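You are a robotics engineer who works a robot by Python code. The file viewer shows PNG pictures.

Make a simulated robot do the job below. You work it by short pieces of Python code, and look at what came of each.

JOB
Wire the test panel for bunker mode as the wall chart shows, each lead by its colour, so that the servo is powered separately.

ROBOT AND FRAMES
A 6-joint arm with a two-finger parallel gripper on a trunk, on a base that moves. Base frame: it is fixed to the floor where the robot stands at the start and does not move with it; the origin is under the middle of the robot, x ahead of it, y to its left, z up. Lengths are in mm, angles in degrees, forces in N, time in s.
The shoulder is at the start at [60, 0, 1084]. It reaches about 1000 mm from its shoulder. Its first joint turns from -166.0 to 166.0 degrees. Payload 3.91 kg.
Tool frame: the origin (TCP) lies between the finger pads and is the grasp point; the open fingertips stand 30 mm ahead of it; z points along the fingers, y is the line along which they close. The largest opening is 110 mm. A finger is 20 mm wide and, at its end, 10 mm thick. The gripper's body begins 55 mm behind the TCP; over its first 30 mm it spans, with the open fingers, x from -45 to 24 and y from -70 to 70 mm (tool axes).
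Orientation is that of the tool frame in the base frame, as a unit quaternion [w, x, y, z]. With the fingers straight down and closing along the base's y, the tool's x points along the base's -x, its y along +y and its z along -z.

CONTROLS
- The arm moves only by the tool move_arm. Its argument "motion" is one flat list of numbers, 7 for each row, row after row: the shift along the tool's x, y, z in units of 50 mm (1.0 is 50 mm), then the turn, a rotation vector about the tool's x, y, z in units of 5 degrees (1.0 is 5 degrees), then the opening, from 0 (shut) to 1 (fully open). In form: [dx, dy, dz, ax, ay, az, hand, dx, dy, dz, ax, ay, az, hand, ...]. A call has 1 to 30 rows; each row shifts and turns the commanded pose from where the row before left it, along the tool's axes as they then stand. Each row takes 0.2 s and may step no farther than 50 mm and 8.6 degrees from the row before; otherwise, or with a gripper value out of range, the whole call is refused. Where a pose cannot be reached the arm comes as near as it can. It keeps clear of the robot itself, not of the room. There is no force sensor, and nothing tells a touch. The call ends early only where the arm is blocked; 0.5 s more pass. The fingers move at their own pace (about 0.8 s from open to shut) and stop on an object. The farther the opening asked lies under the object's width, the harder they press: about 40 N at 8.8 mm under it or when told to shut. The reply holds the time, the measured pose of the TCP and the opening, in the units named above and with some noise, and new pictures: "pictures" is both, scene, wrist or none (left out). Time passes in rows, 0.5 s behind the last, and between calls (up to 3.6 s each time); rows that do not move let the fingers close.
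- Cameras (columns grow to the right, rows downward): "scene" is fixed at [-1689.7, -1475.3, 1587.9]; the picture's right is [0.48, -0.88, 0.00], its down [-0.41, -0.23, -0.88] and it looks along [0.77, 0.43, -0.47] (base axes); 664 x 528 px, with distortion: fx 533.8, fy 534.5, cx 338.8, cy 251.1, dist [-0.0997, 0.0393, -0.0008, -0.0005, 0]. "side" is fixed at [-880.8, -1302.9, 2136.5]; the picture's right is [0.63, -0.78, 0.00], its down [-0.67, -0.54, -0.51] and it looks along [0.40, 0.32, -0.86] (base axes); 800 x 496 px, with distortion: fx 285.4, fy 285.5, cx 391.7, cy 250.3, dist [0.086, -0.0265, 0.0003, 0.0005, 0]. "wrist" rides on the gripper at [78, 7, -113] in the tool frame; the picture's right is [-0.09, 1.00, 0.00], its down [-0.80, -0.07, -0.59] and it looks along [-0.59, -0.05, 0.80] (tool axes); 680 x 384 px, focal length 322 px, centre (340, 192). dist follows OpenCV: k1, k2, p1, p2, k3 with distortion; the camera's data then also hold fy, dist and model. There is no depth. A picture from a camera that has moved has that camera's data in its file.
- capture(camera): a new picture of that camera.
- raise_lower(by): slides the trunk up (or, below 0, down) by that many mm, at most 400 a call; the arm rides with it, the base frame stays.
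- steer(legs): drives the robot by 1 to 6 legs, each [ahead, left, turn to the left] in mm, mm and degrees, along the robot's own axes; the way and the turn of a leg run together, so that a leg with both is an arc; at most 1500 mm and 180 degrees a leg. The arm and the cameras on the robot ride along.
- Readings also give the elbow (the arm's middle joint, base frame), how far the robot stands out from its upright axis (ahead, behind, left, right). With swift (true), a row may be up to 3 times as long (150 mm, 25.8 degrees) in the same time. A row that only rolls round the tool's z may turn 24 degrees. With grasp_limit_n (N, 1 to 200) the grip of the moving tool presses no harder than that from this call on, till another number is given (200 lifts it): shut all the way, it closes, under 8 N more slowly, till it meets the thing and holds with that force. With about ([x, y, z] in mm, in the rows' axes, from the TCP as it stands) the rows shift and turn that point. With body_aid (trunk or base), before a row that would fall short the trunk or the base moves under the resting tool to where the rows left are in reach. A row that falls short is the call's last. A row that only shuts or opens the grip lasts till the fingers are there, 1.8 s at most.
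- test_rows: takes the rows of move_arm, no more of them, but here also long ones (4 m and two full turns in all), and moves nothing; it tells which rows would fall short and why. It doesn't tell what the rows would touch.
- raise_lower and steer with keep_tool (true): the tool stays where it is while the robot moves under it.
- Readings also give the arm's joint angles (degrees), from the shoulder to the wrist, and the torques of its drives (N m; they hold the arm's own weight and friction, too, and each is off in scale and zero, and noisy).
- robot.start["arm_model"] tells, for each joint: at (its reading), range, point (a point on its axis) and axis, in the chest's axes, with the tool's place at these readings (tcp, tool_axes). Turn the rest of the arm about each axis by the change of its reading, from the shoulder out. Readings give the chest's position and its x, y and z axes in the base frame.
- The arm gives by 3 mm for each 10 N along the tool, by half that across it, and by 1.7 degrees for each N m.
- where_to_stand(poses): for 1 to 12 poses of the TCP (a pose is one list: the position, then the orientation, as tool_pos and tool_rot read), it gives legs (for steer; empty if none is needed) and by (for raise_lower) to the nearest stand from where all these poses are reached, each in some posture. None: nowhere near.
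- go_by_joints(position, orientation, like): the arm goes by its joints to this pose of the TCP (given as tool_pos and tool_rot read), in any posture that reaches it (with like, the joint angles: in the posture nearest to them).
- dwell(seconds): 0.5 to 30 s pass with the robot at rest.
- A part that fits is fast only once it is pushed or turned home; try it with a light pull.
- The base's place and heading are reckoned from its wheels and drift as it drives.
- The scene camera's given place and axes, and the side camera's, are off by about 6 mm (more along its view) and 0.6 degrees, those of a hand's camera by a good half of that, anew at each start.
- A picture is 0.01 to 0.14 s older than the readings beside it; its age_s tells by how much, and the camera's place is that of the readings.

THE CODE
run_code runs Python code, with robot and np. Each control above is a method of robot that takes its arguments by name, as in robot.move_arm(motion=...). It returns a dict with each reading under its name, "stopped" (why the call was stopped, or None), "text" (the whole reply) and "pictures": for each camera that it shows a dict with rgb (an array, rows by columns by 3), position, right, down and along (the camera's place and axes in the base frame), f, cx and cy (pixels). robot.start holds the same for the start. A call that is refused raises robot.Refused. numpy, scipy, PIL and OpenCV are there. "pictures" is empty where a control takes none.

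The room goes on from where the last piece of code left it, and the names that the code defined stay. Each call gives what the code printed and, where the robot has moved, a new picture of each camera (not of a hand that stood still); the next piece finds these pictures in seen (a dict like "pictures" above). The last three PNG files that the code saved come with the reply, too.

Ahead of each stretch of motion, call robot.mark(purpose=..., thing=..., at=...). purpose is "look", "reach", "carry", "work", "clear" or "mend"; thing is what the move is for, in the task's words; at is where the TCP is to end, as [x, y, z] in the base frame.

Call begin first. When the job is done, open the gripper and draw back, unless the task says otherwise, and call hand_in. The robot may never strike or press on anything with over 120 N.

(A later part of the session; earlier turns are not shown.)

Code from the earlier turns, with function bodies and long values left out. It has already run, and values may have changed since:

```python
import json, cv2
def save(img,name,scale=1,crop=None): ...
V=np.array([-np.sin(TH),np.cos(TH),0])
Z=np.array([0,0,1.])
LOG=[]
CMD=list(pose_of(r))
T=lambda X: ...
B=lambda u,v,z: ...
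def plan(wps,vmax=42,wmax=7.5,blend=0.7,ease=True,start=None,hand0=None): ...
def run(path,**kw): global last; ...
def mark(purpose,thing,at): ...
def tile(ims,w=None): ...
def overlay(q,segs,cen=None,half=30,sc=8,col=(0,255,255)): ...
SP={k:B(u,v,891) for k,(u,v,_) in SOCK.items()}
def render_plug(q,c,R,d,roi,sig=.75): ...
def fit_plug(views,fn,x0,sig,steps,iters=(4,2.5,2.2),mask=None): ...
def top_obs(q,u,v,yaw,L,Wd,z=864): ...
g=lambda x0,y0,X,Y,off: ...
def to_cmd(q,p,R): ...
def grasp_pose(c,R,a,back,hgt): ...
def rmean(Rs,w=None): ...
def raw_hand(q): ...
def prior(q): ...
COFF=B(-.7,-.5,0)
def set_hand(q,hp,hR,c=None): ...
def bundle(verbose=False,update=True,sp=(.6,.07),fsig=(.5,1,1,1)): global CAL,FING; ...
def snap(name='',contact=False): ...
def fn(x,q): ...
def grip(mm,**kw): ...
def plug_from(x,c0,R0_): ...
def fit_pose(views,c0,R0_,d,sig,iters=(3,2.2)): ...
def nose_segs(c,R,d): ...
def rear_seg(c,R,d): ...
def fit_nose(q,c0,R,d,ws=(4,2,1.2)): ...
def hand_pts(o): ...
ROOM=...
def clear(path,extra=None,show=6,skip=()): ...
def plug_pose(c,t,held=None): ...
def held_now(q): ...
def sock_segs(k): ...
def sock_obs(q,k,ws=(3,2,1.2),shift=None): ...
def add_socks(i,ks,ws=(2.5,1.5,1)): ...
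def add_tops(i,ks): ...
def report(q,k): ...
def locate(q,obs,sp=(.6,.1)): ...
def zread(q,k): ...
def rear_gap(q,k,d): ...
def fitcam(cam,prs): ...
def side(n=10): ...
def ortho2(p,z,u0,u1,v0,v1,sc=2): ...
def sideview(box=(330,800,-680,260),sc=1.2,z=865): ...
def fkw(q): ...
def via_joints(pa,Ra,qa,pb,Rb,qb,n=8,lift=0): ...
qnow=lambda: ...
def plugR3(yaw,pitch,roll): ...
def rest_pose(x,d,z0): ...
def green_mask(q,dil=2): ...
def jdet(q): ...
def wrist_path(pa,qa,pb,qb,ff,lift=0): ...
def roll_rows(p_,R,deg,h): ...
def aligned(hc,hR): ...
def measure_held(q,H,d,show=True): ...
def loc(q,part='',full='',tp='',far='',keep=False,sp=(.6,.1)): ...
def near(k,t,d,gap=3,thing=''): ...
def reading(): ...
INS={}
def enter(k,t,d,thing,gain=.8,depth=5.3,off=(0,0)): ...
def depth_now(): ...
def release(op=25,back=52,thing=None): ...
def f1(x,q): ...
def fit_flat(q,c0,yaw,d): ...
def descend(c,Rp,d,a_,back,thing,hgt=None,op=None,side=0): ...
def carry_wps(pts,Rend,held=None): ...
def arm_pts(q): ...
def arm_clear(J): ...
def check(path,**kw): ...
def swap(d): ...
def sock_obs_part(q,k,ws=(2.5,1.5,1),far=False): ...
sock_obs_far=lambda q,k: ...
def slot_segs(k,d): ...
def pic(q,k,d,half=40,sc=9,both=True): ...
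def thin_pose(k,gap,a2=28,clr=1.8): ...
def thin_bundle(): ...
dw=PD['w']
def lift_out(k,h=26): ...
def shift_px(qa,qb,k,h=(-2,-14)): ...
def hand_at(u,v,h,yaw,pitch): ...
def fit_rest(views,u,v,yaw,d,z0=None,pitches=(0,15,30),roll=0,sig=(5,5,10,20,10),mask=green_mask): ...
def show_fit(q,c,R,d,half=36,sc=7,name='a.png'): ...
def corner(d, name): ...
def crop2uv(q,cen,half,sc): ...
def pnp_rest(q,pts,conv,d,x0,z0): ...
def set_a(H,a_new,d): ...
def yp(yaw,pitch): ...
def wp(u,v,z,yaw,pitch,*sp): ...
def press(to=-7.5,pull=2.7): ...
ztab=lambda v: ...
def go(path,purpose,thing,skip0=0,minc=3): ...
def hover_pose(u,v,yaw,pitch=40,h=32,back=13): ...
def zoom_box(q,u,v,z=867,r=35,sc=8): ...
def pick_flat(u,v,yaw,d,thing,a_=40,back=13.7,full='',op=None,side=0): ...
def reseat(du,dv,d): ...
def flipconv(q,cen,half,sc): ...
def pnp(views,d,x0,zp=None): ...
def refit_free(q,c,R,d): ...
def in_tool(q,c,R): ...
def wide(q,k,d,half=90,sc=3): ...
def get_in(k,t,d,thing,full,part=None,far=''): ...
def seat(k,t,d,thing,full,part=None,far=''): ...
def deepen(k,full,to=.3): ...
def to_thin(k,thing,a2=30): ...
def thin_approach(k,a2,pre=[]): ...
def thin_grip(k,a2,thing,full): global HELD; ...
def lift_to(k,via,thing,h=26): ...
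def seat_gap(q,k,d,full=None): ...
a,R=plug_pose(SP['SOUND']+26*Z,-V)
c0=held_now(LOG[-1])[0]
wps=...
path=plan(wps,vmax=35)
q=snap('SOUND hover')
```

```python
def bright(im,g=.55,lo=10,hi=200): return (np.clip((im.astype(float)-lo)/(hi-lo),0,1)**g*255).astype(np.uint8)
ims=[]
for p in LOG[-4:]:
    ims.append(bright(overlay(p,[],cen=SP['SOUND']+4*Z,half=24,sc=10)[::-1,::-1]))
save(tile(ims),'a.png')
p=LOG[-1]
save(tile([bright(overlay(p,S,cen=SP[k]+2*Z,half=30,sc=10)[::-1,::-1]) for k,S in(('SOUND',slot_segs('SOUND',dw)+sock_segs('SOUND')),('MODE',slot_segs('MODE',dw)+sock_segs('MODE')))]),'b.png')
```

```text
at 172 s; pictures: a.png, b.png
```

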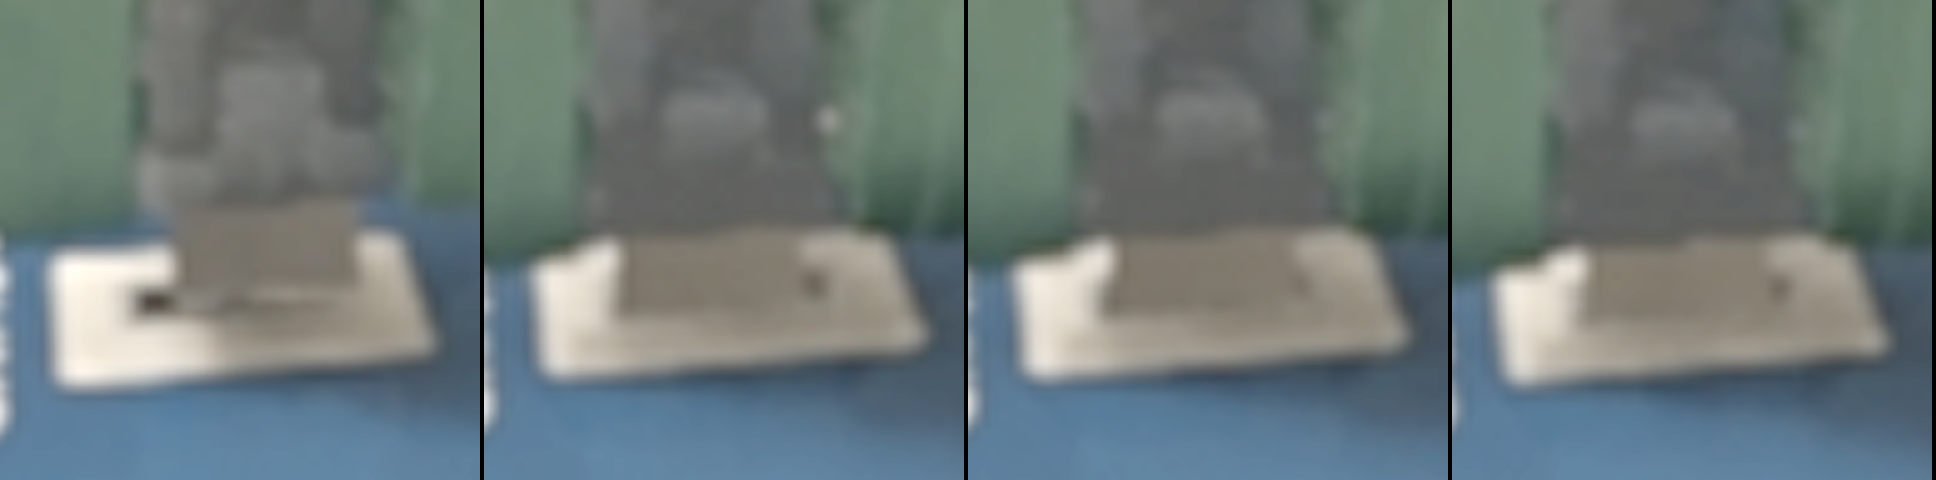

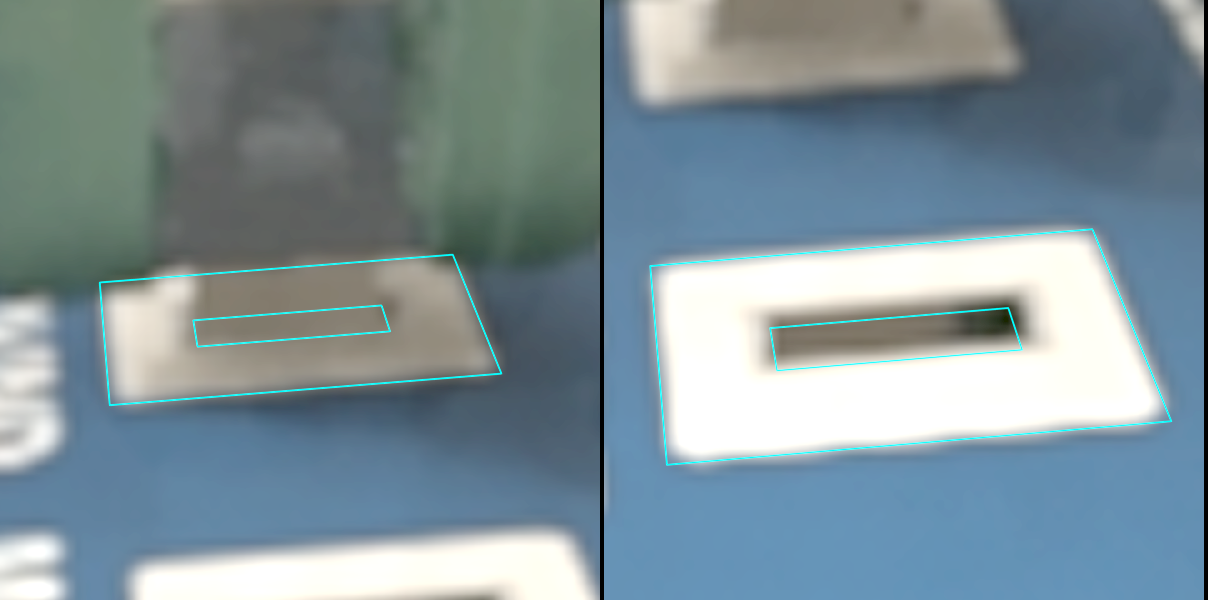

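```python
INS['pc']=INS['pc']+B(-.5,2.4,0)
r=press()
```

```text
t 172.7 at [ 662.86 -236.11  921.3 ] err [-0.59  0.29  5.6 ] deg 0.91 open 11.8 stopped None q [  12.4   58.6   65.3   43.9   73.1 -122.3] chestz 1085.5
   plug-sock [ 1.02  2.39 -0.48] cmd -7.5 torq [  0.45 -20.57  -3.06  -1.96  -1.08  -0.08]
t 173.7 at [ 662.97 -235.67  923.  ] err [-0.48  0.73 -2.71] deg 0.36 open 11.8 stopped None q [  12.1   57.9   65.9   43.2   72.6 -121.7] chestz 1084.6
   plug-sock [0.47 1.98 0.62] cmd 2.5 torq [ -0.51 -31.04  -5.59  -0.08   1.13  -0.03]
rose by 1.27
at 174 s; pictures: scene, wrist, side, a.png
```

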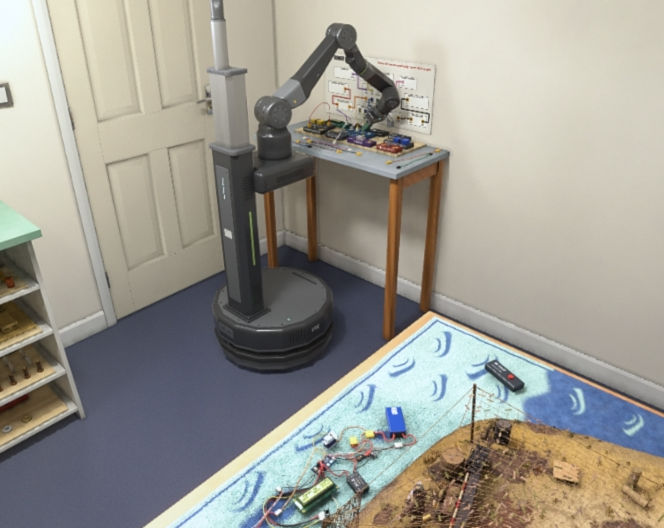

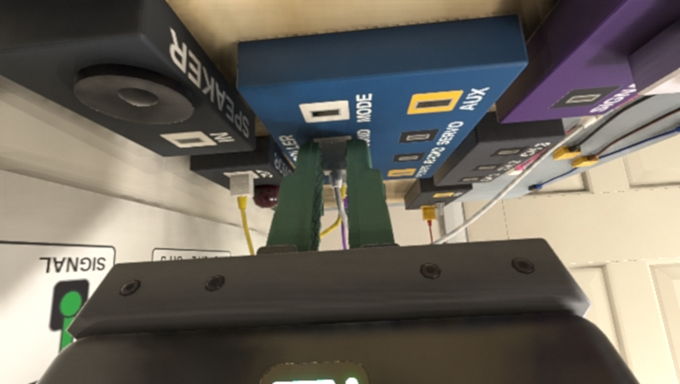

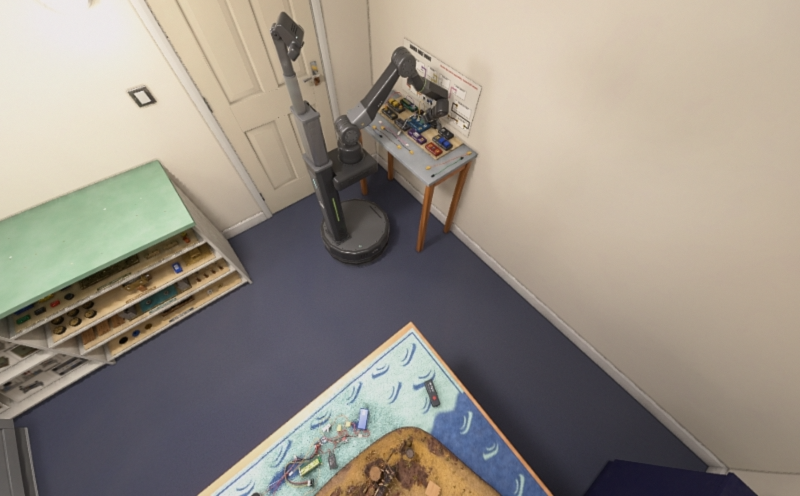

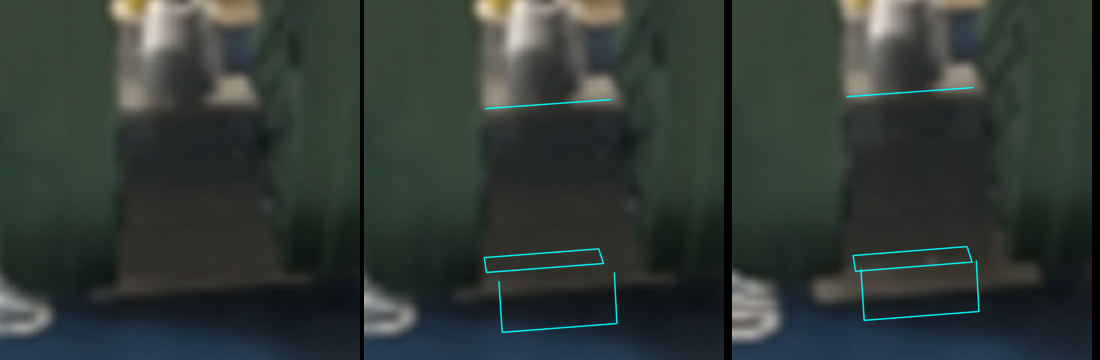

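```python
q1,q2=r
for p in r: loc(p,full='MODE AUX SPK');report(p,'SOUND')
def rawcrop(p,x0,y0,w,h,sc): return cv2.resize(p['rgb'][y0:y0+h,x0:x0+w],None,fx=sc,fy=sc,interpolation=cv2.INTER_CUBIC)[::-1,::-1]
save(tile([bright(rawcrop(p,305,122,56,64,11),.6,15,150) for p in (LOG[-3],q1,q2)]),'a.png')
```

```text
loc res {'MODE': [0.1, -0.1], 'AUX': [-0.0, 0.0], 'SPK': [-0.1, 0.0]} shift [-1.2  -0.79 -0.02]
plug-sock [-0.09  1.26 -0.04] cmd-hand [ 1.18  0.1  -5.21] tilt [ 0.85 -0.3  -0.17] torq [-0.51, -31.04, 0.72, -5.59, -0.08, 1.13, -0.03]
loc res {'MODE': [0.1, -0.1], 'AUX': [-0.0, 0.0], 'SPK': [-0.0, 0.0]} shift [-0.65 -0.34 -0.07]
plug-sock [-0.1   1.29  1.01] cmd-hand [ 1.15 -0.46  3.31] tilt [-0.16 -0.17 -0.23] torq [-0.51, -31.04, 0.72, -5.59, -0.08, 1.13, -0.03]
at 174 s; pictures: a.png
```

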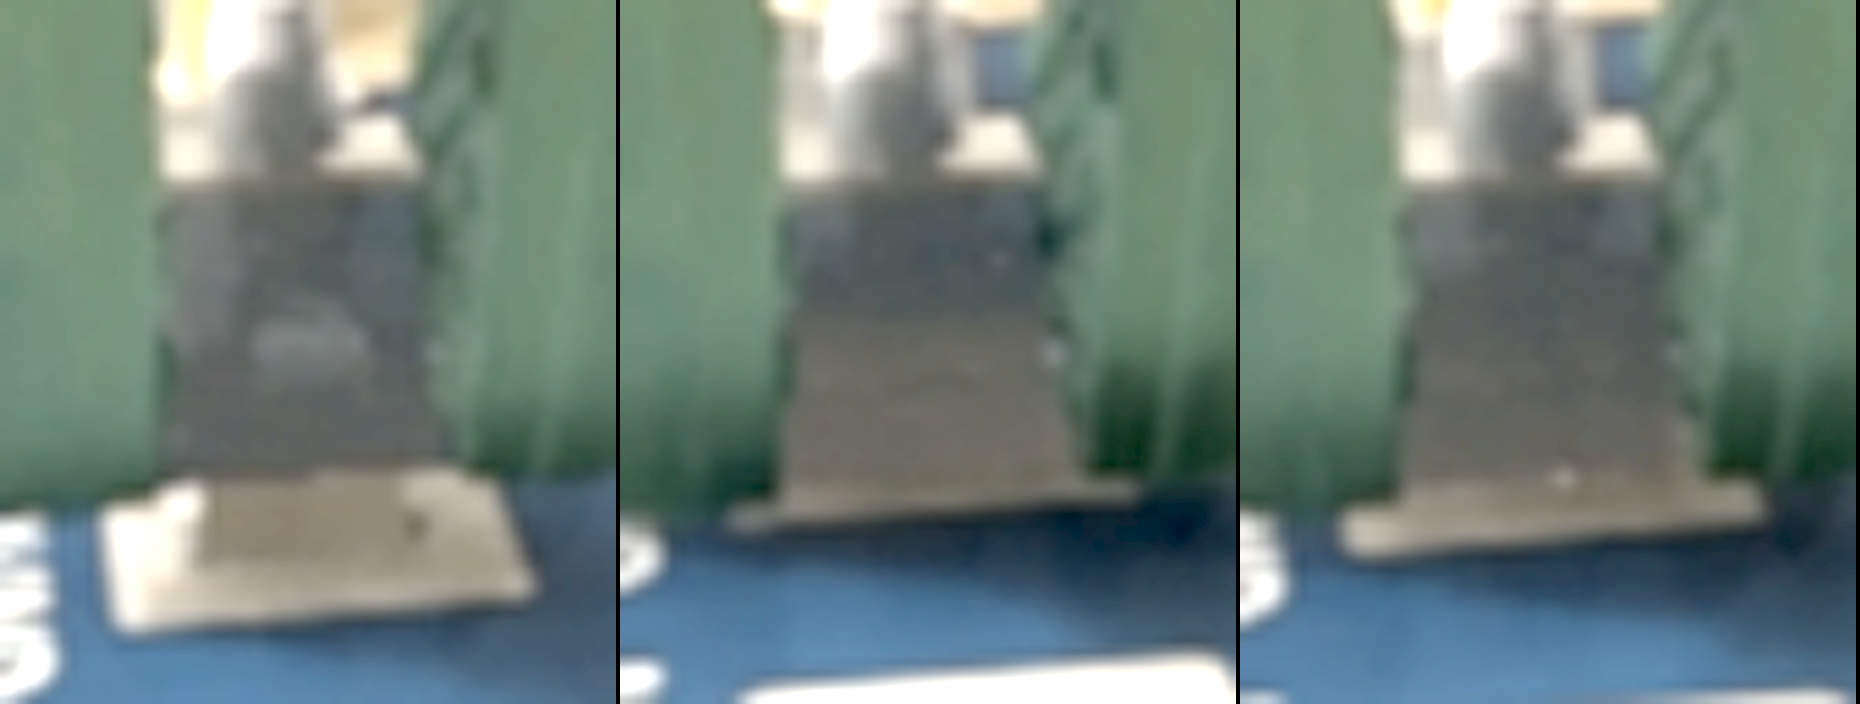

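```python
for i,p in enumerate(LOG):
    print(i,p['name'][:16].ljust(16),'hand',T(p['hp']).round(1) if 'hp' in p else None,'cmd',T(p['cp']).round(1),'cmd-hand z %.1f'%((p['cp']-p['hp'])[2]) if 'hp' in p else '','cmd-rep z %.1f'%((p['cp']-p['tp'])[2]),p['open'])
```

```text
cmd-rep z -0.3 32.2
13 red f hover      hand [718.3 133.9 925.6] cmd [718.4 135.  925.6] cmd-hand z 0.1 cmd-rep z -0.2 26.5
14 red f down       hand [719.  133.4 895.4] cmd [718.4 134.8 894.3] cmd-hand z -1.1 cmd-rep z -1.1 23.3
15 red f shut       hand [718.8 133.2 895.4] cmd [718.4 134.8 894.3] cmd-hand z -1.1 cmd-rep z -1.1 14.5
16 red f hover2     hand [648.   20.5 956.5] cmd [649.2  20.6 956.2] cmd-hand z -0.3 cmd-rep z -0.8 14.4
17 BAT near         hand [649.6  19.5 933.6] cmd [649.6  20.  933.6] cmd-hand z -0.0 cmd-rep z -0.2 14.4
18 press            hand [648.3  20.2 921.4] cmd [648.9  20.3 914.7] cmd-hand z -6.7 cmd-rep z -7.0 14.4
19 pull             hand [648.4  18.9 922.4] cmd [648.9  20.3 923.8] cmd-hand z 1.4 cmd-rep z 1.1 14.4
20 pur n hover      hand [433.7 194.8 917. ] cmd [434.4 196.2 917.4] cmd-hand z 0.4 cmd-rep z 1.1 25.6
21 purple lead down hand [433.7 196.4 888. ] cmd [433.2 197.1 888.6] cmd-hand z 0.6 cmd-rep z 1.4 21.4
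22 pur n shut       hand [433.4 196.2 888.2] cmd [433.2 197.1 888.6] cmd-hand z 0.5 cmd-rep z 1.2 11.8
23 pur LCD hover    hand [ 663.9 -165.3  951.1] cmd [ 663.5 -164.2  949.3] cmd-hand z -1.8 cmd-rep z -2.8 11.8
24 LCD near         hand [ 662.7 -164.5  929.4] cmd [ 662.2 -163.1  928.2] cmd-hand z -1.2 cmd-rep z -1.3 11.8
25 pur fixture      hand [ 662.7 -164.7  925. ] cmd [ 662.1 -162.8  922.4] cmd-hand z -2.5 cmd-rep z -2.4 11.8
26 pur fixture2     hand [ 662.7 -164.7  924.9] cmd [ 662.1 -162.8  921.1] cmd-hand z -3.8 cmd-rep z -3.6 11.8
27 pur fixture open hand [ 662.3 -163.1  923.8] cmd [ 662.1 -162.8  923.8] cmd-hand z 0.0 cmd-rep z -0.4 21.9
28 pur thin hover   hand [ 636.3 -141.4  957.9] cmd [ 635.4 -140.   958.3] cmd-hand z 0.4 cmd-rep z 0.1 18.9
29 pur thin down    hand [ 649.9 -140.9  928.5] cmd [ 649.7 -139.   928.7] cmd-hand z 0.1 cmd-rep z -0.3 16.7
30 pur thin shut    hand [ 650.3 -139.9  928. ] cmd [ 649.7 -139.   928.7] cmd-hand z 0.7 cmd-rep z 0.6 6.7
31 pur DATA hover   hand [716.3 -53.7 950.7] cmd [715.7 -52.8 950.5] cmd-hand z -0.2 cmd-rep z -1.8 6.7
32 DATA near        hand [715.3 -53.3 933.4] cmd [714.4 -52.4 933.7] cmd-hand z 0.2 cmd-rep z -1.5 6.7
33 press            hand [714.7 -52.7 924.5] cmd [714.2 -52.4 917.3] cmd-hand z -7.3 cmd-rep z -8.1 6.7
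34 pull             hand [715.3 -53.  925.8] cmd [714.2 -52.4 926.6] cmd-hand z 0.8 cmd-rep z 1.0 6.7
35 pull2            hand [715.3 -53.  925.8] cmd [714.2 -52.4 928. ] cmd-hand z 2.2 cmd-rep z 2.3 6.6
36 pur f look       hand [701.6 157.9 944.3] cmd [702.  158.2 944.6] cmd-hand z 0.3 cmd-rep z 0.1 24.8
37 pur f cage       hand [720.6 161.5 891.4] cmd [720.1 162.  891.9] cmd-hand z 0.4 cmd-rep z 1.0 27.7
38 pur f slid       hand [666.9 153.4 892. ] cmd [666.4 153.1 892.2] cmd-hand z 0.1 cmd-rep z -0.2 23.7
39 pur f steep      hand [673.6 166.3 930.9] cmd [673.  166.4 930.8] cmd-hand z -0.2 cmd-rep z -1.1 27.5
40 pur f steep shut hand [677.2 154.9 891.7] cmd [678.2 155.4 891.7] cmd-hand z -0.0 cmd-rep z -1.0 13.4
41 pur f turned     hand [671.3 174.3 891.7] cmd [670.6 174.3 891.6] cmd-hand z -0.1 cmd-rep z -0.0 13.4
42 pur f leaned     hand [668.2 155.3 891.5] cmd [667.9 156.  891.4] cmd-hand z -0.1 cmd-rep z -0.7 17.7
43 pur f down2      hand [673.8 155.  890.2] cmd [674.  156.4 891. ] cmd-hand z 0.8 cmd-rep z 1.6 19.5
44 pur f shut       hand [673.8 156.5 890.5] cmd [673.8 157.1 891. ] cmd-hand z 0.5 cmd-rep z 0.8 11.9
45 pur LCD hover2   hand [ 664.3 -163.2  947.8] cmd [ 663.6 -161.3  948.4] cmd-hand z 0.6 cmd-rep z -0.4 11.9
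46 LCD near         hand [ 661.1 -161.4  930.1] cmd [ 662.1 -159.9  930.4] cmd-hand z 0.3 cmd-rep z -1.0 11.9
47 press            hand [ 663.6 -161.9  920.2] cmd [ 663.6 -160.2  913.2] cmd-hand z -7.0 cmd-rep z -7.4 11.9
48 pull             hand [ 663.6 -162.4  921.6] cmd [ 663.6 -160.2  923.3] cmd-hand z 1.7 cmd-rep z 1.1 11.6
49 yel R hover      hand [ 390.4 -393.2  917.9] cmd [ 389.7 -393.9  918.1] cmd-hand z 0.3 cmd-rep z -0.9 26.0
50 yellow lead down hand [ 388.6 -396.1  886.8] cmd [ 389.1 -395.2  887. ] cmd-hand z 0.2 cmd-rep z 1.2 21.7
51 yellow lead shut hand [ 388.5 -395.4  886.7] cmd [ 389.1 -395.2  887. ] cmd-hand z 0.3 cmd-rep z -0.0 11.9
52 yel IR hover     hand [ 662.  -201.2  950. ] cmd [ 663.4 -200.5  950.3] cmd-hand z 0.2 cmd-rep z -0.4 11.9
53 IR near          hand [ 662.7 -200.2  932.2] cmd [ 664.1 -200.2  931.8] cmd-hand z -0.4 cmd-rep z -0.9 11.9
54 stuck            hand [ 663.5 -201.3  927.4] cmd [ 664.  -200.9  923.3] cmd-hand z -4.1 cmd-rep z -5.5 11.9
55 IR retry         hand [ 662.6 -201.   925.6] cmd [ 662.7 -200.9  923.3] cmd-hand z -2.3 cmd-rep z -3.2 11.9
56 press            hand [ 663.3 -200.7  922. ] cmd [ 662.7 -200.9  914.3] cmd-hand z -7.6 cmd-rep z -7.8 11.9
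57 pull             hand [ 662.8 -200.7  922.7] cmd [ 662.7 -200.9  924.7] cmd-hand z 2.0 cmd-rep z 1.5 11.9
58 yel L hover      hand [ 489.7 -148.8  923.5] cmd [ 491.8 -148.4  924.5] cmd-hand z 1.0 cmd-rep z 0.9 25.7
59 yellow lead down hand [ 498.6 -158.6  898.7] cmd [ 498.3 -158.3  899.3] cmd-hand z 0.6 cmd-rep z 1.1 21.6
60 yel L shut       hand [ 498.2 -158.7  898.6] cmd [ 498.3 -158.3  899.3] cmd-hand z 0.7 cmd-rep z 1.3 11.9
61 yel SOUND hover  hand [ 662.9 -231.9  949.4] cmd [ 663.4 -231.2  950.8] cmd-hand z 1.4 cmd-rep z 1.1 11.9
62 SOUND near       hand [ 662.2 -231.1  932. ] cmd [ 663.2 -231.1  932.7] cmd-hand z 0.7 cmd-rep z 0.4 11.9
63 entered          hand [ 663.2 -231.   926.9] cmd [ 663.5 -231.7  924.9] cmd-hand z -2.0 cmd-rep z -3.0 11.9
64 fixture          hand [ 663.2 -231.1  926.2] cmd [ 663.5 -231.7  923.7] cmd-hand z -2.5 cmd-rep z -2.4 11.9
65 yel retreat      hand [ 657.1 -258.6  965.7] cmd [ 658.2 -258.1  965.9] cmd-hand z 0.2 cmd-rep z 0.4 21.7
66 yel thin hover   hand [ 623.5 -211.9  936.9] cmd [ 623.4 -212.8  938.2] cmd-hand z 1.3 cmd-rep z -0.0 18.7
67 thin down        hand [ 652.5 -214.1  928.9] cmd [ 652.7 -214.2  929.4] cmd-hand z 0.6 cmd-rep z 0.5 17.9
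68 thin shut        hand [ 652.6 -213.8  929. ] cmd [ 652.7 -214.2  929.4] cmd-hand z 0.4 cmd-rep z 0.3 6.7
69 SENS hover       hand [ 718.8 -164.4  950.8] cmd [ 720.3 -164.5  951.4] cmd-hand z 0.6 cmd-rep z 0.3 6.7
70 SENS near        hand [ 720.  -165.6  933.2] cmd [ 721.1 -165.6  934. ] cmd-hand z 0.8 cmd-rep z -0.1 6.7
71 entered          hand [ 719.2 -165.4  930.5] cmd [ 720.8 -165.5  927.1] cmd-hand z -3.3 cmd-rep z -2.1 6.7
72 press            hand [ 720.1 -166.6  925.6] cmd [ 720.8 -165.5  918.6] cmd-hand z -6.9 cmd-rep z -7.6 6.7
73 pull             hand [ 719.8 -166.2  926.8] cmd [ 720.8 -165.5  928.8] cmd-hand z 2.0 cmd-rep z 2.1 6.7
74 press            hand [ 718.8 -165.8  925.7] cmd [ 720.8 -165.5  914.1] cmd-hand z -11.6 cmd-rep z -11.9 6.7
75 pull             hand [ 719.6 -165.9  926.3] cmd [ 720.8 -165.5  928.9] cmd-hand z 2.6 cmd-rep z 2.4 6.6
76 x                hand [ 719.6 -165.9  926.3] cmd [ 720.8 -165.5  928.9] cmd-hand z 2.6 cmd-rep z 2.4 6.6
77 white R hover    hand [ 493.8 -442.8  917.9] cmd [ 494.7 -441.9  918.7] cmd-hand z 0.8 cmd-rep z 1.6 23.8
78 white lead down  hand [ 491.2 -444.2  887.1] cmd [ 492.3 -443.5  887.8] cmd-hand z 0.6 cmd-rep z 1.1 21.7
79 white lead shut  hand [ 490.4 -444.5  887.7] cmd [ 492.3 -443.5  887.8] cmd-hand z 0.1 cmd-rep z -0.0 11.6
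80 SOUND hover      hand [ 661.5 -237.7  946.4] cmd [ 663.3 -236.8  947.3] cmd-hand z 0.9 cmd-rep z 1.1 11.8
81 SOUND near       hand [ 664.1 -237.9  928.9] cmd [ 664.3 -236.3  930.8] cmd-hand z 1.9 cmd-rep z 0.2 11.8
82 entered          hand [ 661.7 -236.4  926.3] cmd [ 663.  -235.9  924.7] cmd-hand z -1.6 cmd-rep z -2.0 11.8
83 entered          hand [ 662.4 -236.5  926.2] cmd [ 663.9 -237.4  924.7] cmd-hand z -1.5 cmd-rep z -2.1 11.8
84 entered          hand [ 662.  -236.8  926. ] cmd [ 664.  -238.8  924.7] cmd-hand z -1.3 cmd-rep z -1.9 11.8
85 press            hand [ 662.3 -236.5  920.9] cmd [ 663.5 -236.4  915.7] cmd-hand z -5.2 cmd-rep z -5.6 11.8
86 pull             hand [ 662.3 -235.9  922.4] cmd [ 663.5 -236.4  925.7] cmd-hand z 3.3 cmd-rep z 2.7 11.8
at 174 s; pictures: none, as the robot has not moved
```

```python
mark('work','white lead',INS['a']);run([(CMD[0]+1.5*Z,CMD[1],0)]);q3=snap('pull2',True);loc(q3,full='MODE AUX SPK');report(q3,'SOUND');print('rose by %.2f'%shift_px(q2,q3,'SOUND'))
save(tile([bright(rawcrop(p,305,122,56,64,11),.6,15,150) for p in (q1,q2,q3)]),'a.png')
```

```text
t 174.2 at [ 663.15 -236.45  925.5 ] err [-0.3  -0.05 -1.71] deg 0.28 open 11.8 stopped None q [  12.2   57.8   65.6   43.3   73.1 -121.6] chestz 1084.9
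loc res {'MODE': [0.1, -0.1], 'AUX': [-0.1, 0.0], 'SPK': [-0.0, 0.0]} shift [-0.45  0.16 -0.14]
plug-sock [-0.01  1.11  4.17] cmd-hand [ 0.98 -0.11  1.78] tilt [ 0.16 -0.13 -0.09] torq [0.29, -29.38, 0.86, -5.92, -0.49, 0.41, -0.06]
rose by 0.33
at 174 s; pictures: scene, wrist, side, a.png
```

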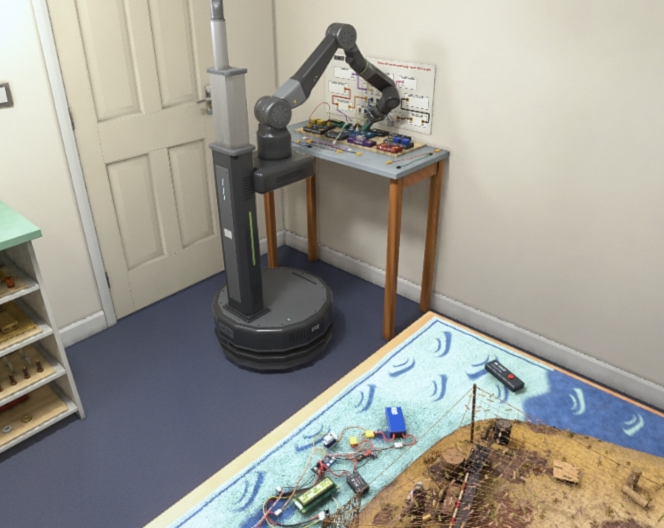

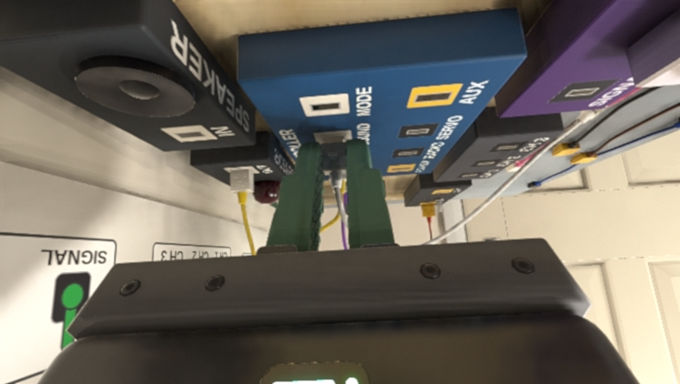

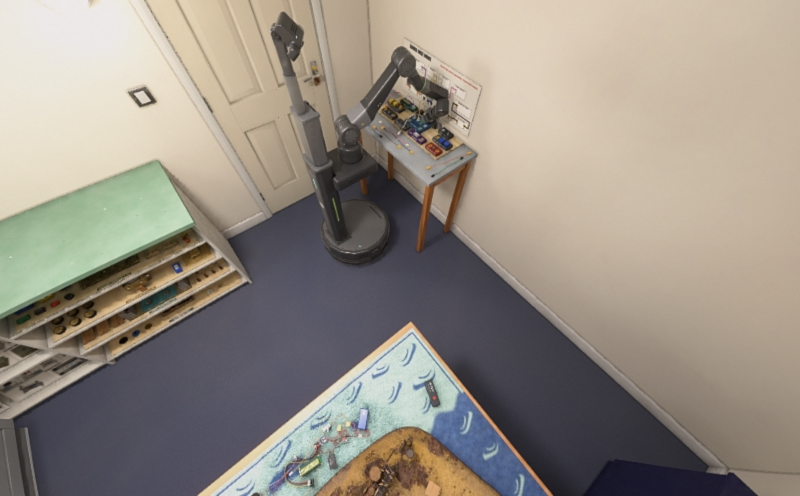

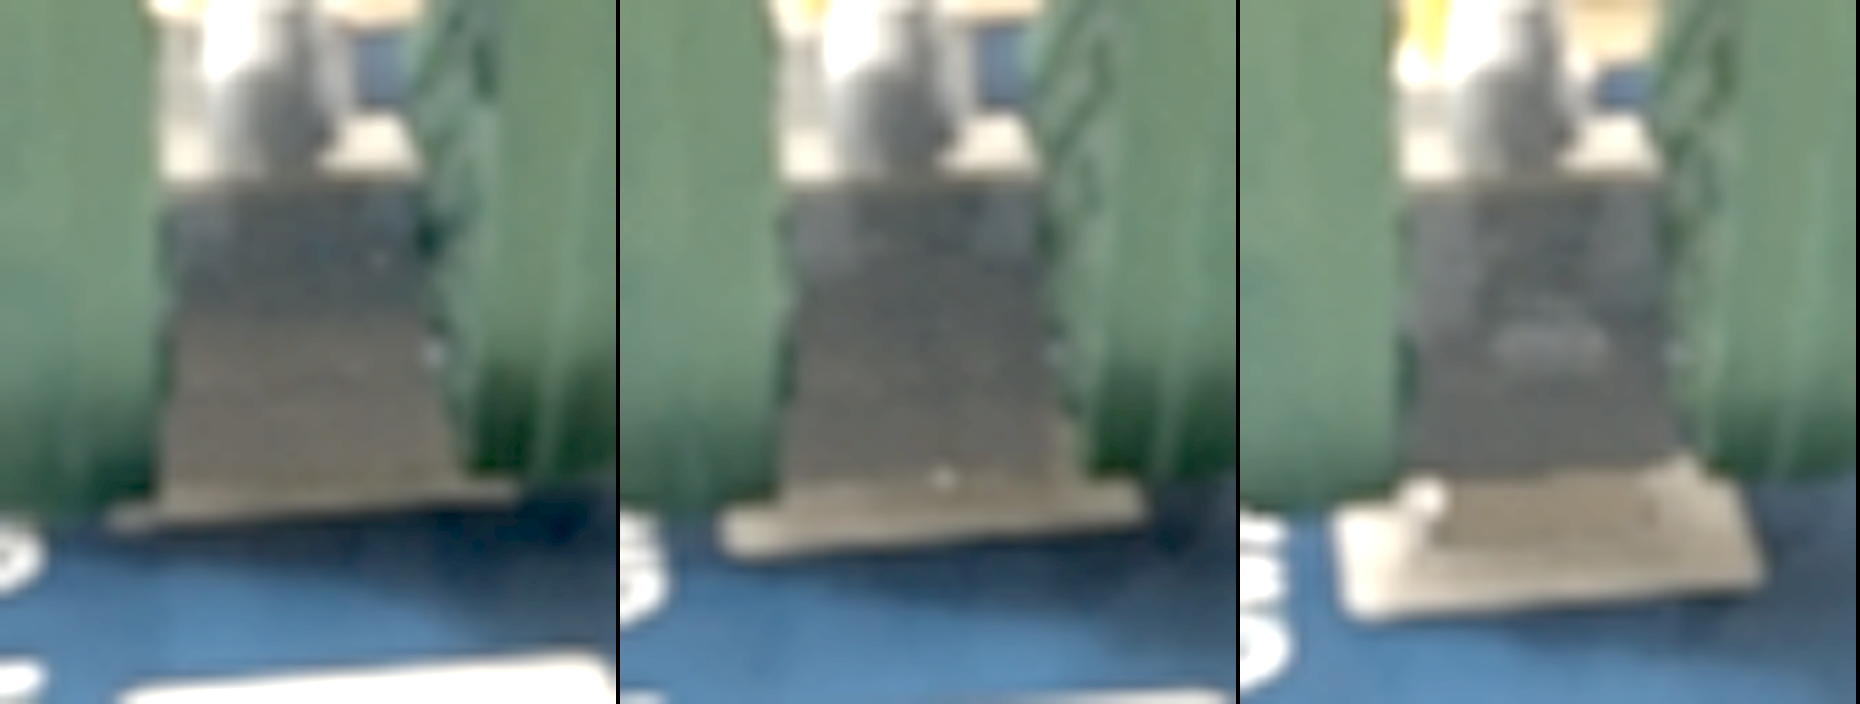

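```python
def rise(i,j,k,full):
    for n in(i,j):
        with contextlib.redirect_stdout(io.StringIO()): loc(LOG[n],full=full)
    a,b=LOG[i],LOG[j];h=a['hR'].T@(SP[k]-a['hp']);d_=T(b['hp']+b['hR']@h-SP[k])
    print(k,i,j,'moved',d_,'lag %.1f -> %.1f'%((a['cp']-a['hp'])[2],(b['cp']-b['hp'])[2]))
import contextlib,io
rise(47,48,'LCD','IR SOUND POWER');rise(56,57,'IR','SOUND MODE AUX');rise(85,86,'SOUND','MODE AUX SPK')
rise(72,73,'SENS','SPK SOUND MODE');rise(74,75,'SENS','SPK SOUND MODE');rise(72,74,'SENS','SPK SOUND MODE')
save(tile([bright(rawcrop(LOG[i],305,122,56,64,8),.6,15,170) for i in (47,48,56,57)]),'a.png')
save(tile([bright(rawcrop(LOG[i],305,112,56,64,6),.6,15,220) for i in (33,34,35,72,73)]),'b.png')
save(tile([bright(rawcrop(LOG[i],305,112,56,64,8),.6,15,220) for i in (9,10,18,19)]),'c.png')
print([(i,LOG[i]['name']) for i in range(13)])
```

```text
LCD 47 48 moved [-0.03 -0.3   0.37] lag -7.4 -> 2.1
IR 56 57 moved [-0.12  0.    0.19] lag -7.2 -> 2.6
SOUND 85 86 moved [-0.01  0.03  1.08] lag -5.2 -> 3.3
SENS 72 73 moved [-0.04  0.04  0.63] lag -7.0 -> 2.4
SENS 74 75 moved [-0.12  0.08  0.42] lag -11.3 -> 2.9
SENS 72 74 moved [ 0.1   0.09 -0.16] lag -7.0 -> -11.3
[(0, 'after steer'), (1, 'chart1'), (2, 'S1'), (3, 'H red n'), (4, 'red n down'), (5, 'red n shut'), (6, 'red n hover'), (7, 'red n near'), (8, 'red n in'), (9, 'red n push'), (10, 'red n push2'), (11, 'red n pull'), (12, 'red f look')]
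at 174 s; pictures: a.png, b.png, c.png
```

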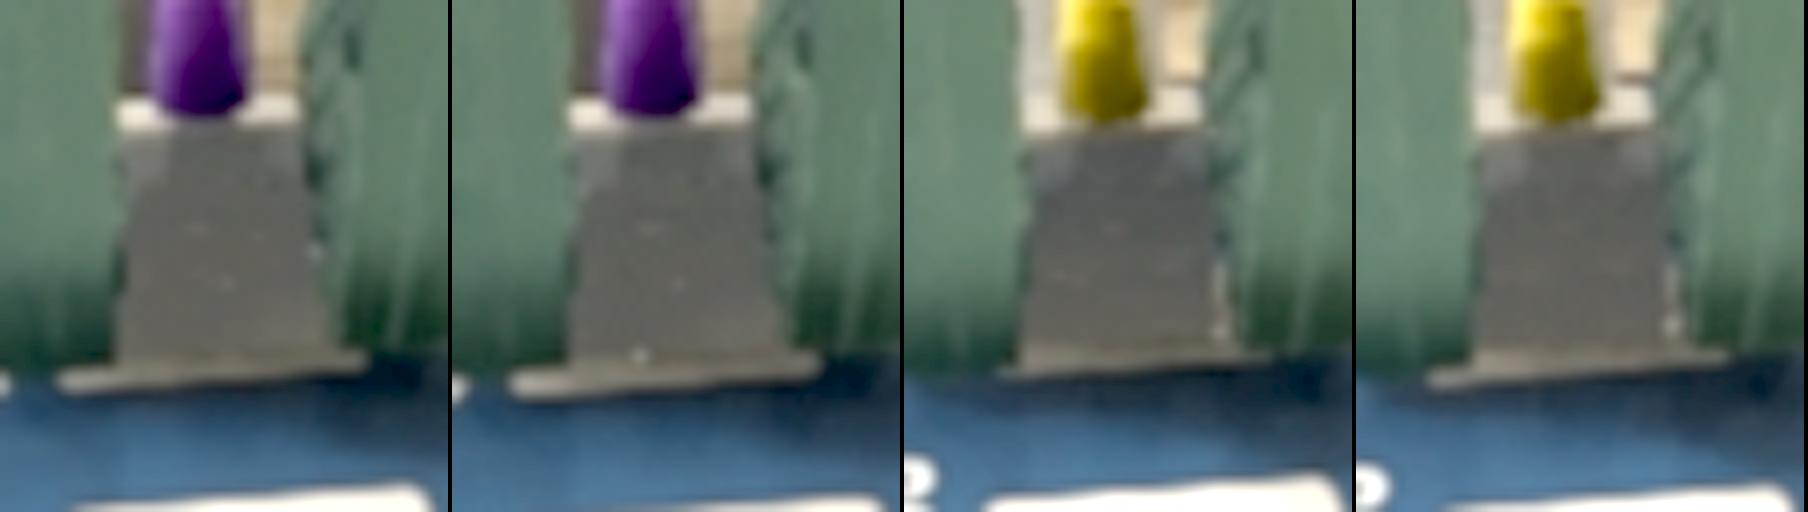

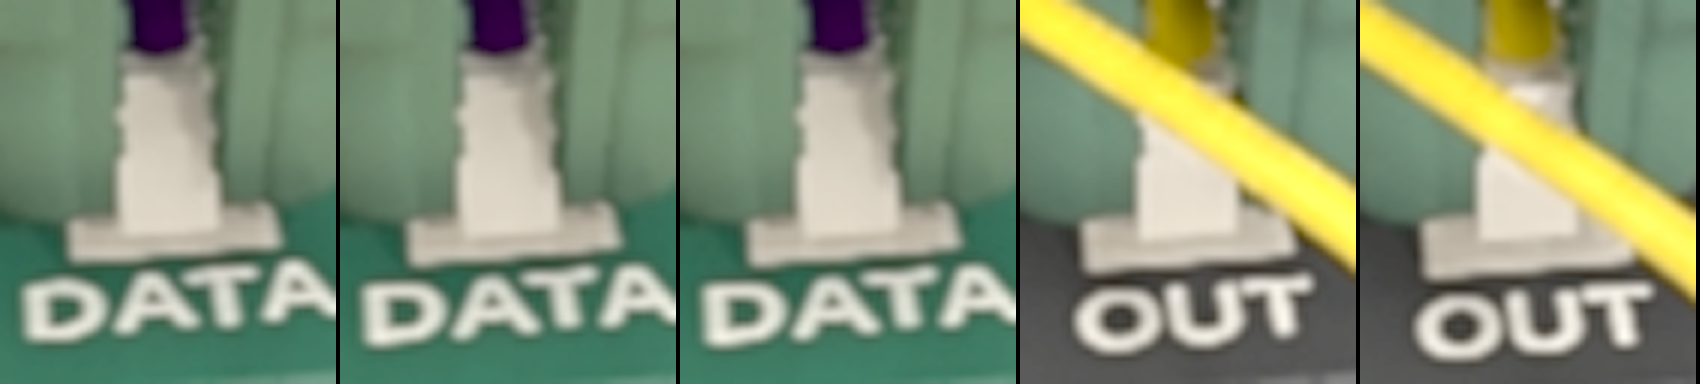

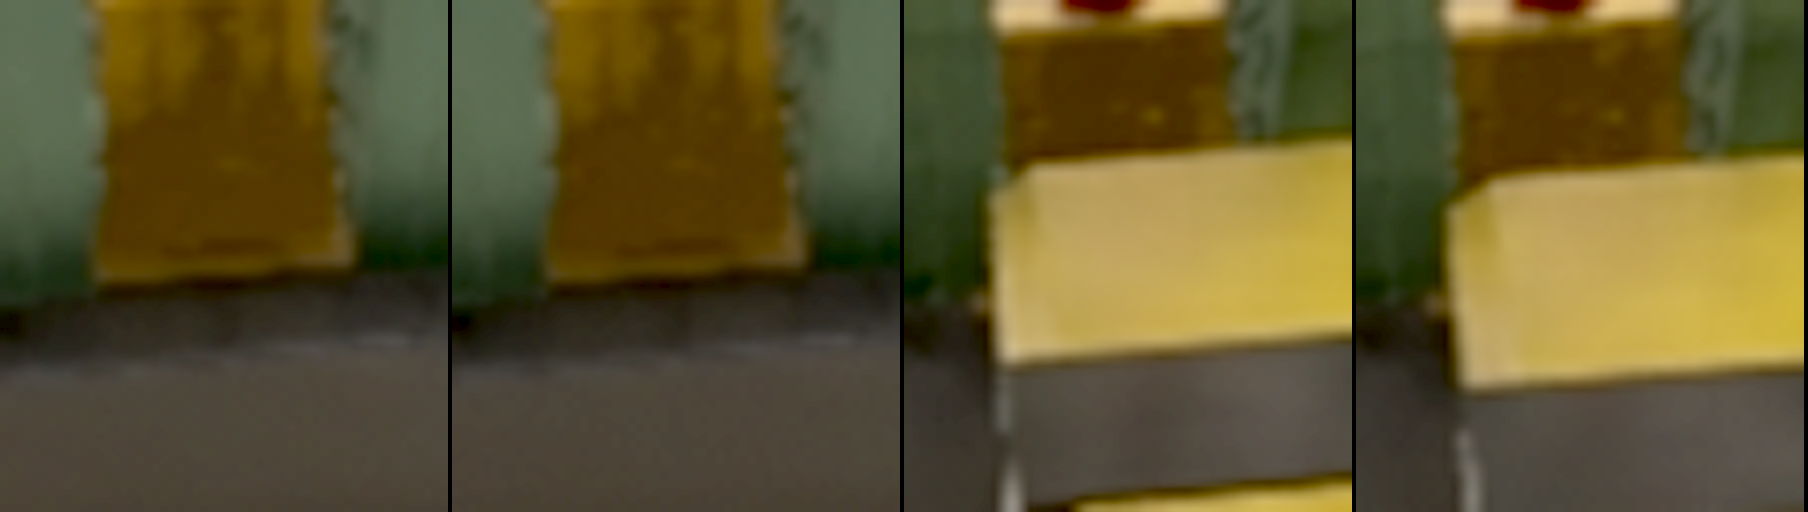

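```python
INS['pc']=INS['pc']+B(-.2,.4,0)
mark('mend','white lead',INS['a']+8*Z);run([(INS['pc']+6*Z,INS['Rc'],0),(INS['pc']+8.3*Z,INS['Rc'],0)])
p=snap('SOUND clear');loc(p,full='MODE AUX SPK');report(p,'SOUND')
save(bright(rawcrop(p,300,112,66,74,10),.6,15,220),'a.png')
```

```text
t 174.9 at [ 661.48 -237.66  932.4 ] err [-1.77 -1.66  0.9 ] deg 0.27 open 11.8 stopped None q [  12.3   57.3   65.7   43.2   73.4 -121.2] chestz 1086.3
loc res {'MODE': [0.2, -0.1], 'AUX': [-0.1, 0.0], 'SPK': [-0.0, 0.0]} shift [-0.12 -0.07 -0.78]
plug-sock [-0.57  0.18  9.66] cmd-hand [1.31 1.19 0.56] tilt [ 0.1  -0.1  -0.05] torq [-0.94, -28.02, 0.76, -5.37, -0.45, 0.28, -0.05]
at 175 s; pictures: scene, wrist, side, a.png
```

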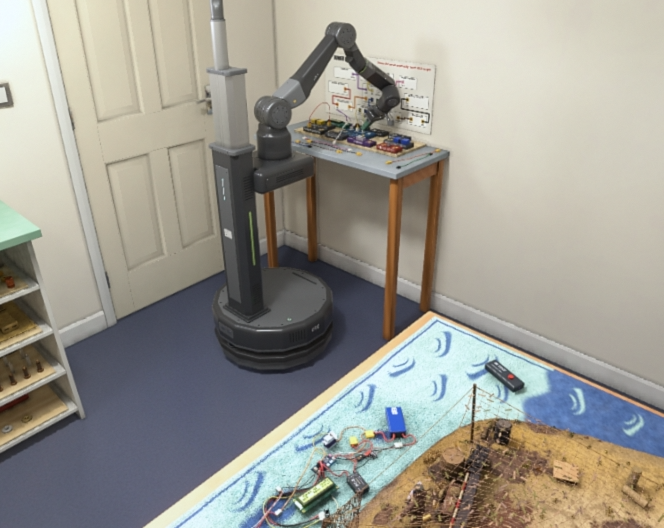

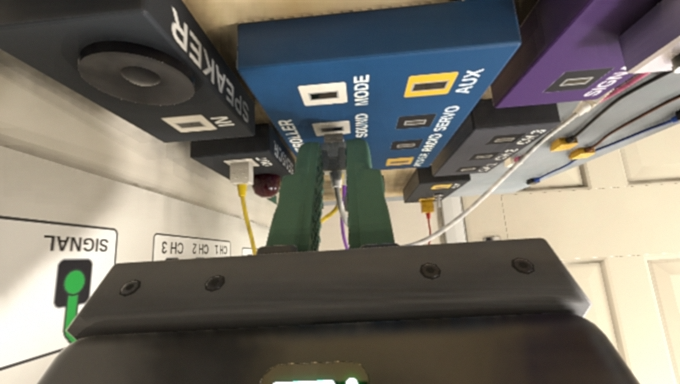

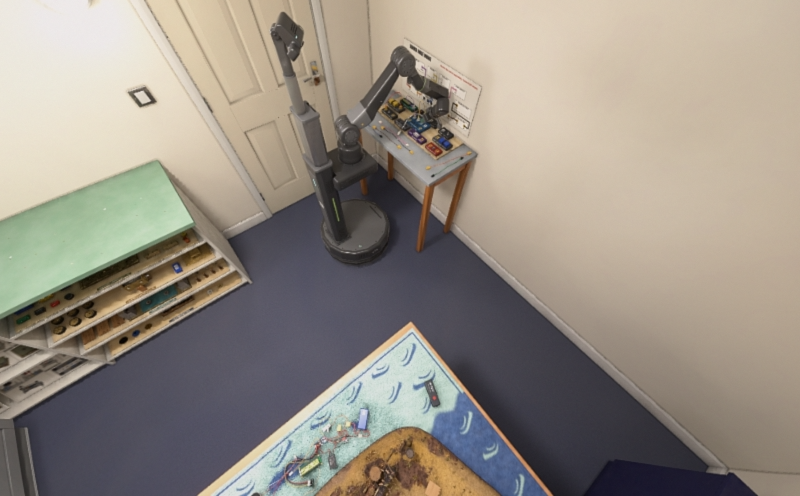

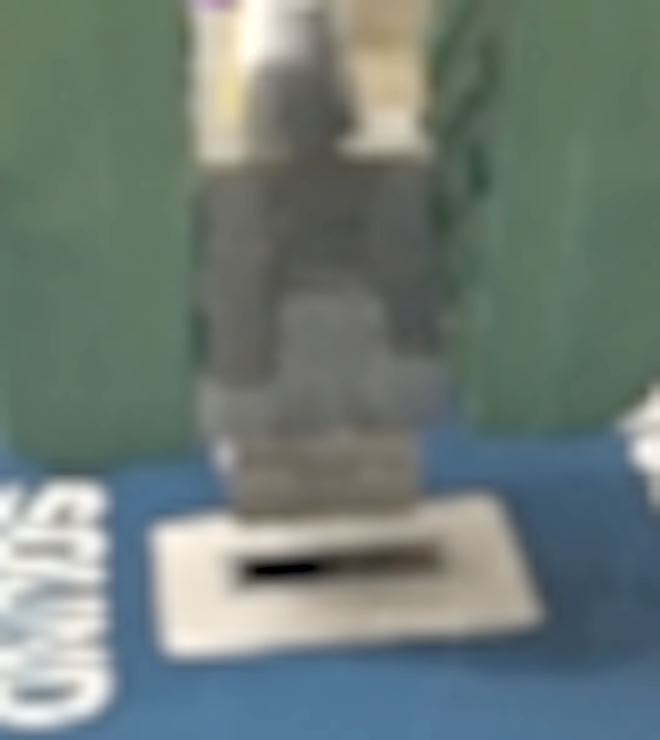

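```python
def enter(k,t,d,thing,gain=.8,depth=5.3,off=(0,0)):
    q=LOG[-1];a,R=plug_pose(SP[k]+B(*off,0),t);c,Rp=held_now(q);e=c-SP[k]-B(*off,0);h0=e[2]
    zo=(q['cp']-q['hp'])[2];zoff=.45*zo+.3          # expected free offset of command over hand
    Rc=CMD[1].copy();pc=CMD[0]-np.array([e[0]*gain,e[1]*gain,h0+zo-zoff])
    bias=q['hp']-(raw_hand(q)[0]+q['tp'])/2
    INS.update(k=k,pc=pc,Rc=Rc,a=a,bias=bias*.5,d=d,thing=thing,zoff=zoff)
    hs=[max(h0-1,d['l']+1.2),d['l']+.3]+list(np.linspace(d['l']+.3,d['l']-depth,4)[1:])
    mark('work',thing,a);run([(pc+h*Z,Rc,0) for h in hs]);return depth_now()
def quiet(f,*a,**k):
    with contextlib.redirect_stdout(io.StringIO()): return f(*a,**k)
def press(full,to=-7.5,pull=2.1):
    pc,Rc,k=INS['pc'],INS['Rc'],INS['k'];h0=(CMD[0]-pc)[2]
    mark('work',INS['thing'],INS['a']);run([(pc+h*Z,Rc,0) for h in np.linspace(h0,to,5)[1:]]);q1=snap('press',True);quiet(loc,q1,full=full);report(q1,k);e=T(held_now(q1)[0]-SP[k])
    crop=lambda p:bright(rawcrop(p,303,116,60,70,9),.6,15,200)
    if e[2]>1.5: save(crop(q1),'a.png');print('NOT HOME');return q1,None
    hm=(q1['hp']-pc)[2]+.4+INS['zoff']       # command at which the hand rests at home
    run([(pc+h*Z,Rc,0) for h in(to*.5+hm*.5,hm,hm+pull)]);q2=snap('pull',True);quiet(loc,q2,full=full);report(q2,k)
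    INS['home']=hm;print('rose by %.2f'%(held_now(q2)[0]-held_now(q1)[0])[2],'hm %.1f'%hm)
    save(tile([crop(q1),crop(q2)]),'a.png');return q1,q2
enter('SOUND',-V,dw,'white lead',gain=.85,depth=5.3,off=(0,.9))
p=snap('entered',True);loc(p,full='MODE AUX SPK');report(p,'SOUND');e=T(held_now(p)[0]-SP['SOUND'])
if e[2]<5.2 and abs(e[0])<.8 and abs(e[1]-1)<.6: r=press('MODE AUX SPK')
else: save(bright(rawcrop(p,300,112,66,74,10),.6,15,220),'a.png')
```

```text
t 176.3 at [ 662.63 -237.29  923.9 ] err [-1.11 -1.9   1.08] deg 0.63 open 11.8 stopped None q [  12.3   58.    65.7   43.7   73.  -121.9] chestz 1086.3
   plug-sock [1.05 0.39 2.48] cmd 1.0 torq [ -0.51 -24.33  -2.76  -1.07   0.    -0.07]
loc res {'MODE': [1.8, -0.2], 'AUX': [-0.2, 0.1], 'SPK': [-0.1, 0.1]} shift [-0.28  2.46 -0.13]
plug-sock [0.74 2.74 2.8 ] cmd-hand [ 0.71 -0.57 -1.09] tilt [ 0.48 -0.36 -0.28] torq [-0.51, -24.33, 0.64, -2.76, -1.07, 0.0, -0.07]
at 176 s; pictures: scene, wrist, side, a.png
```

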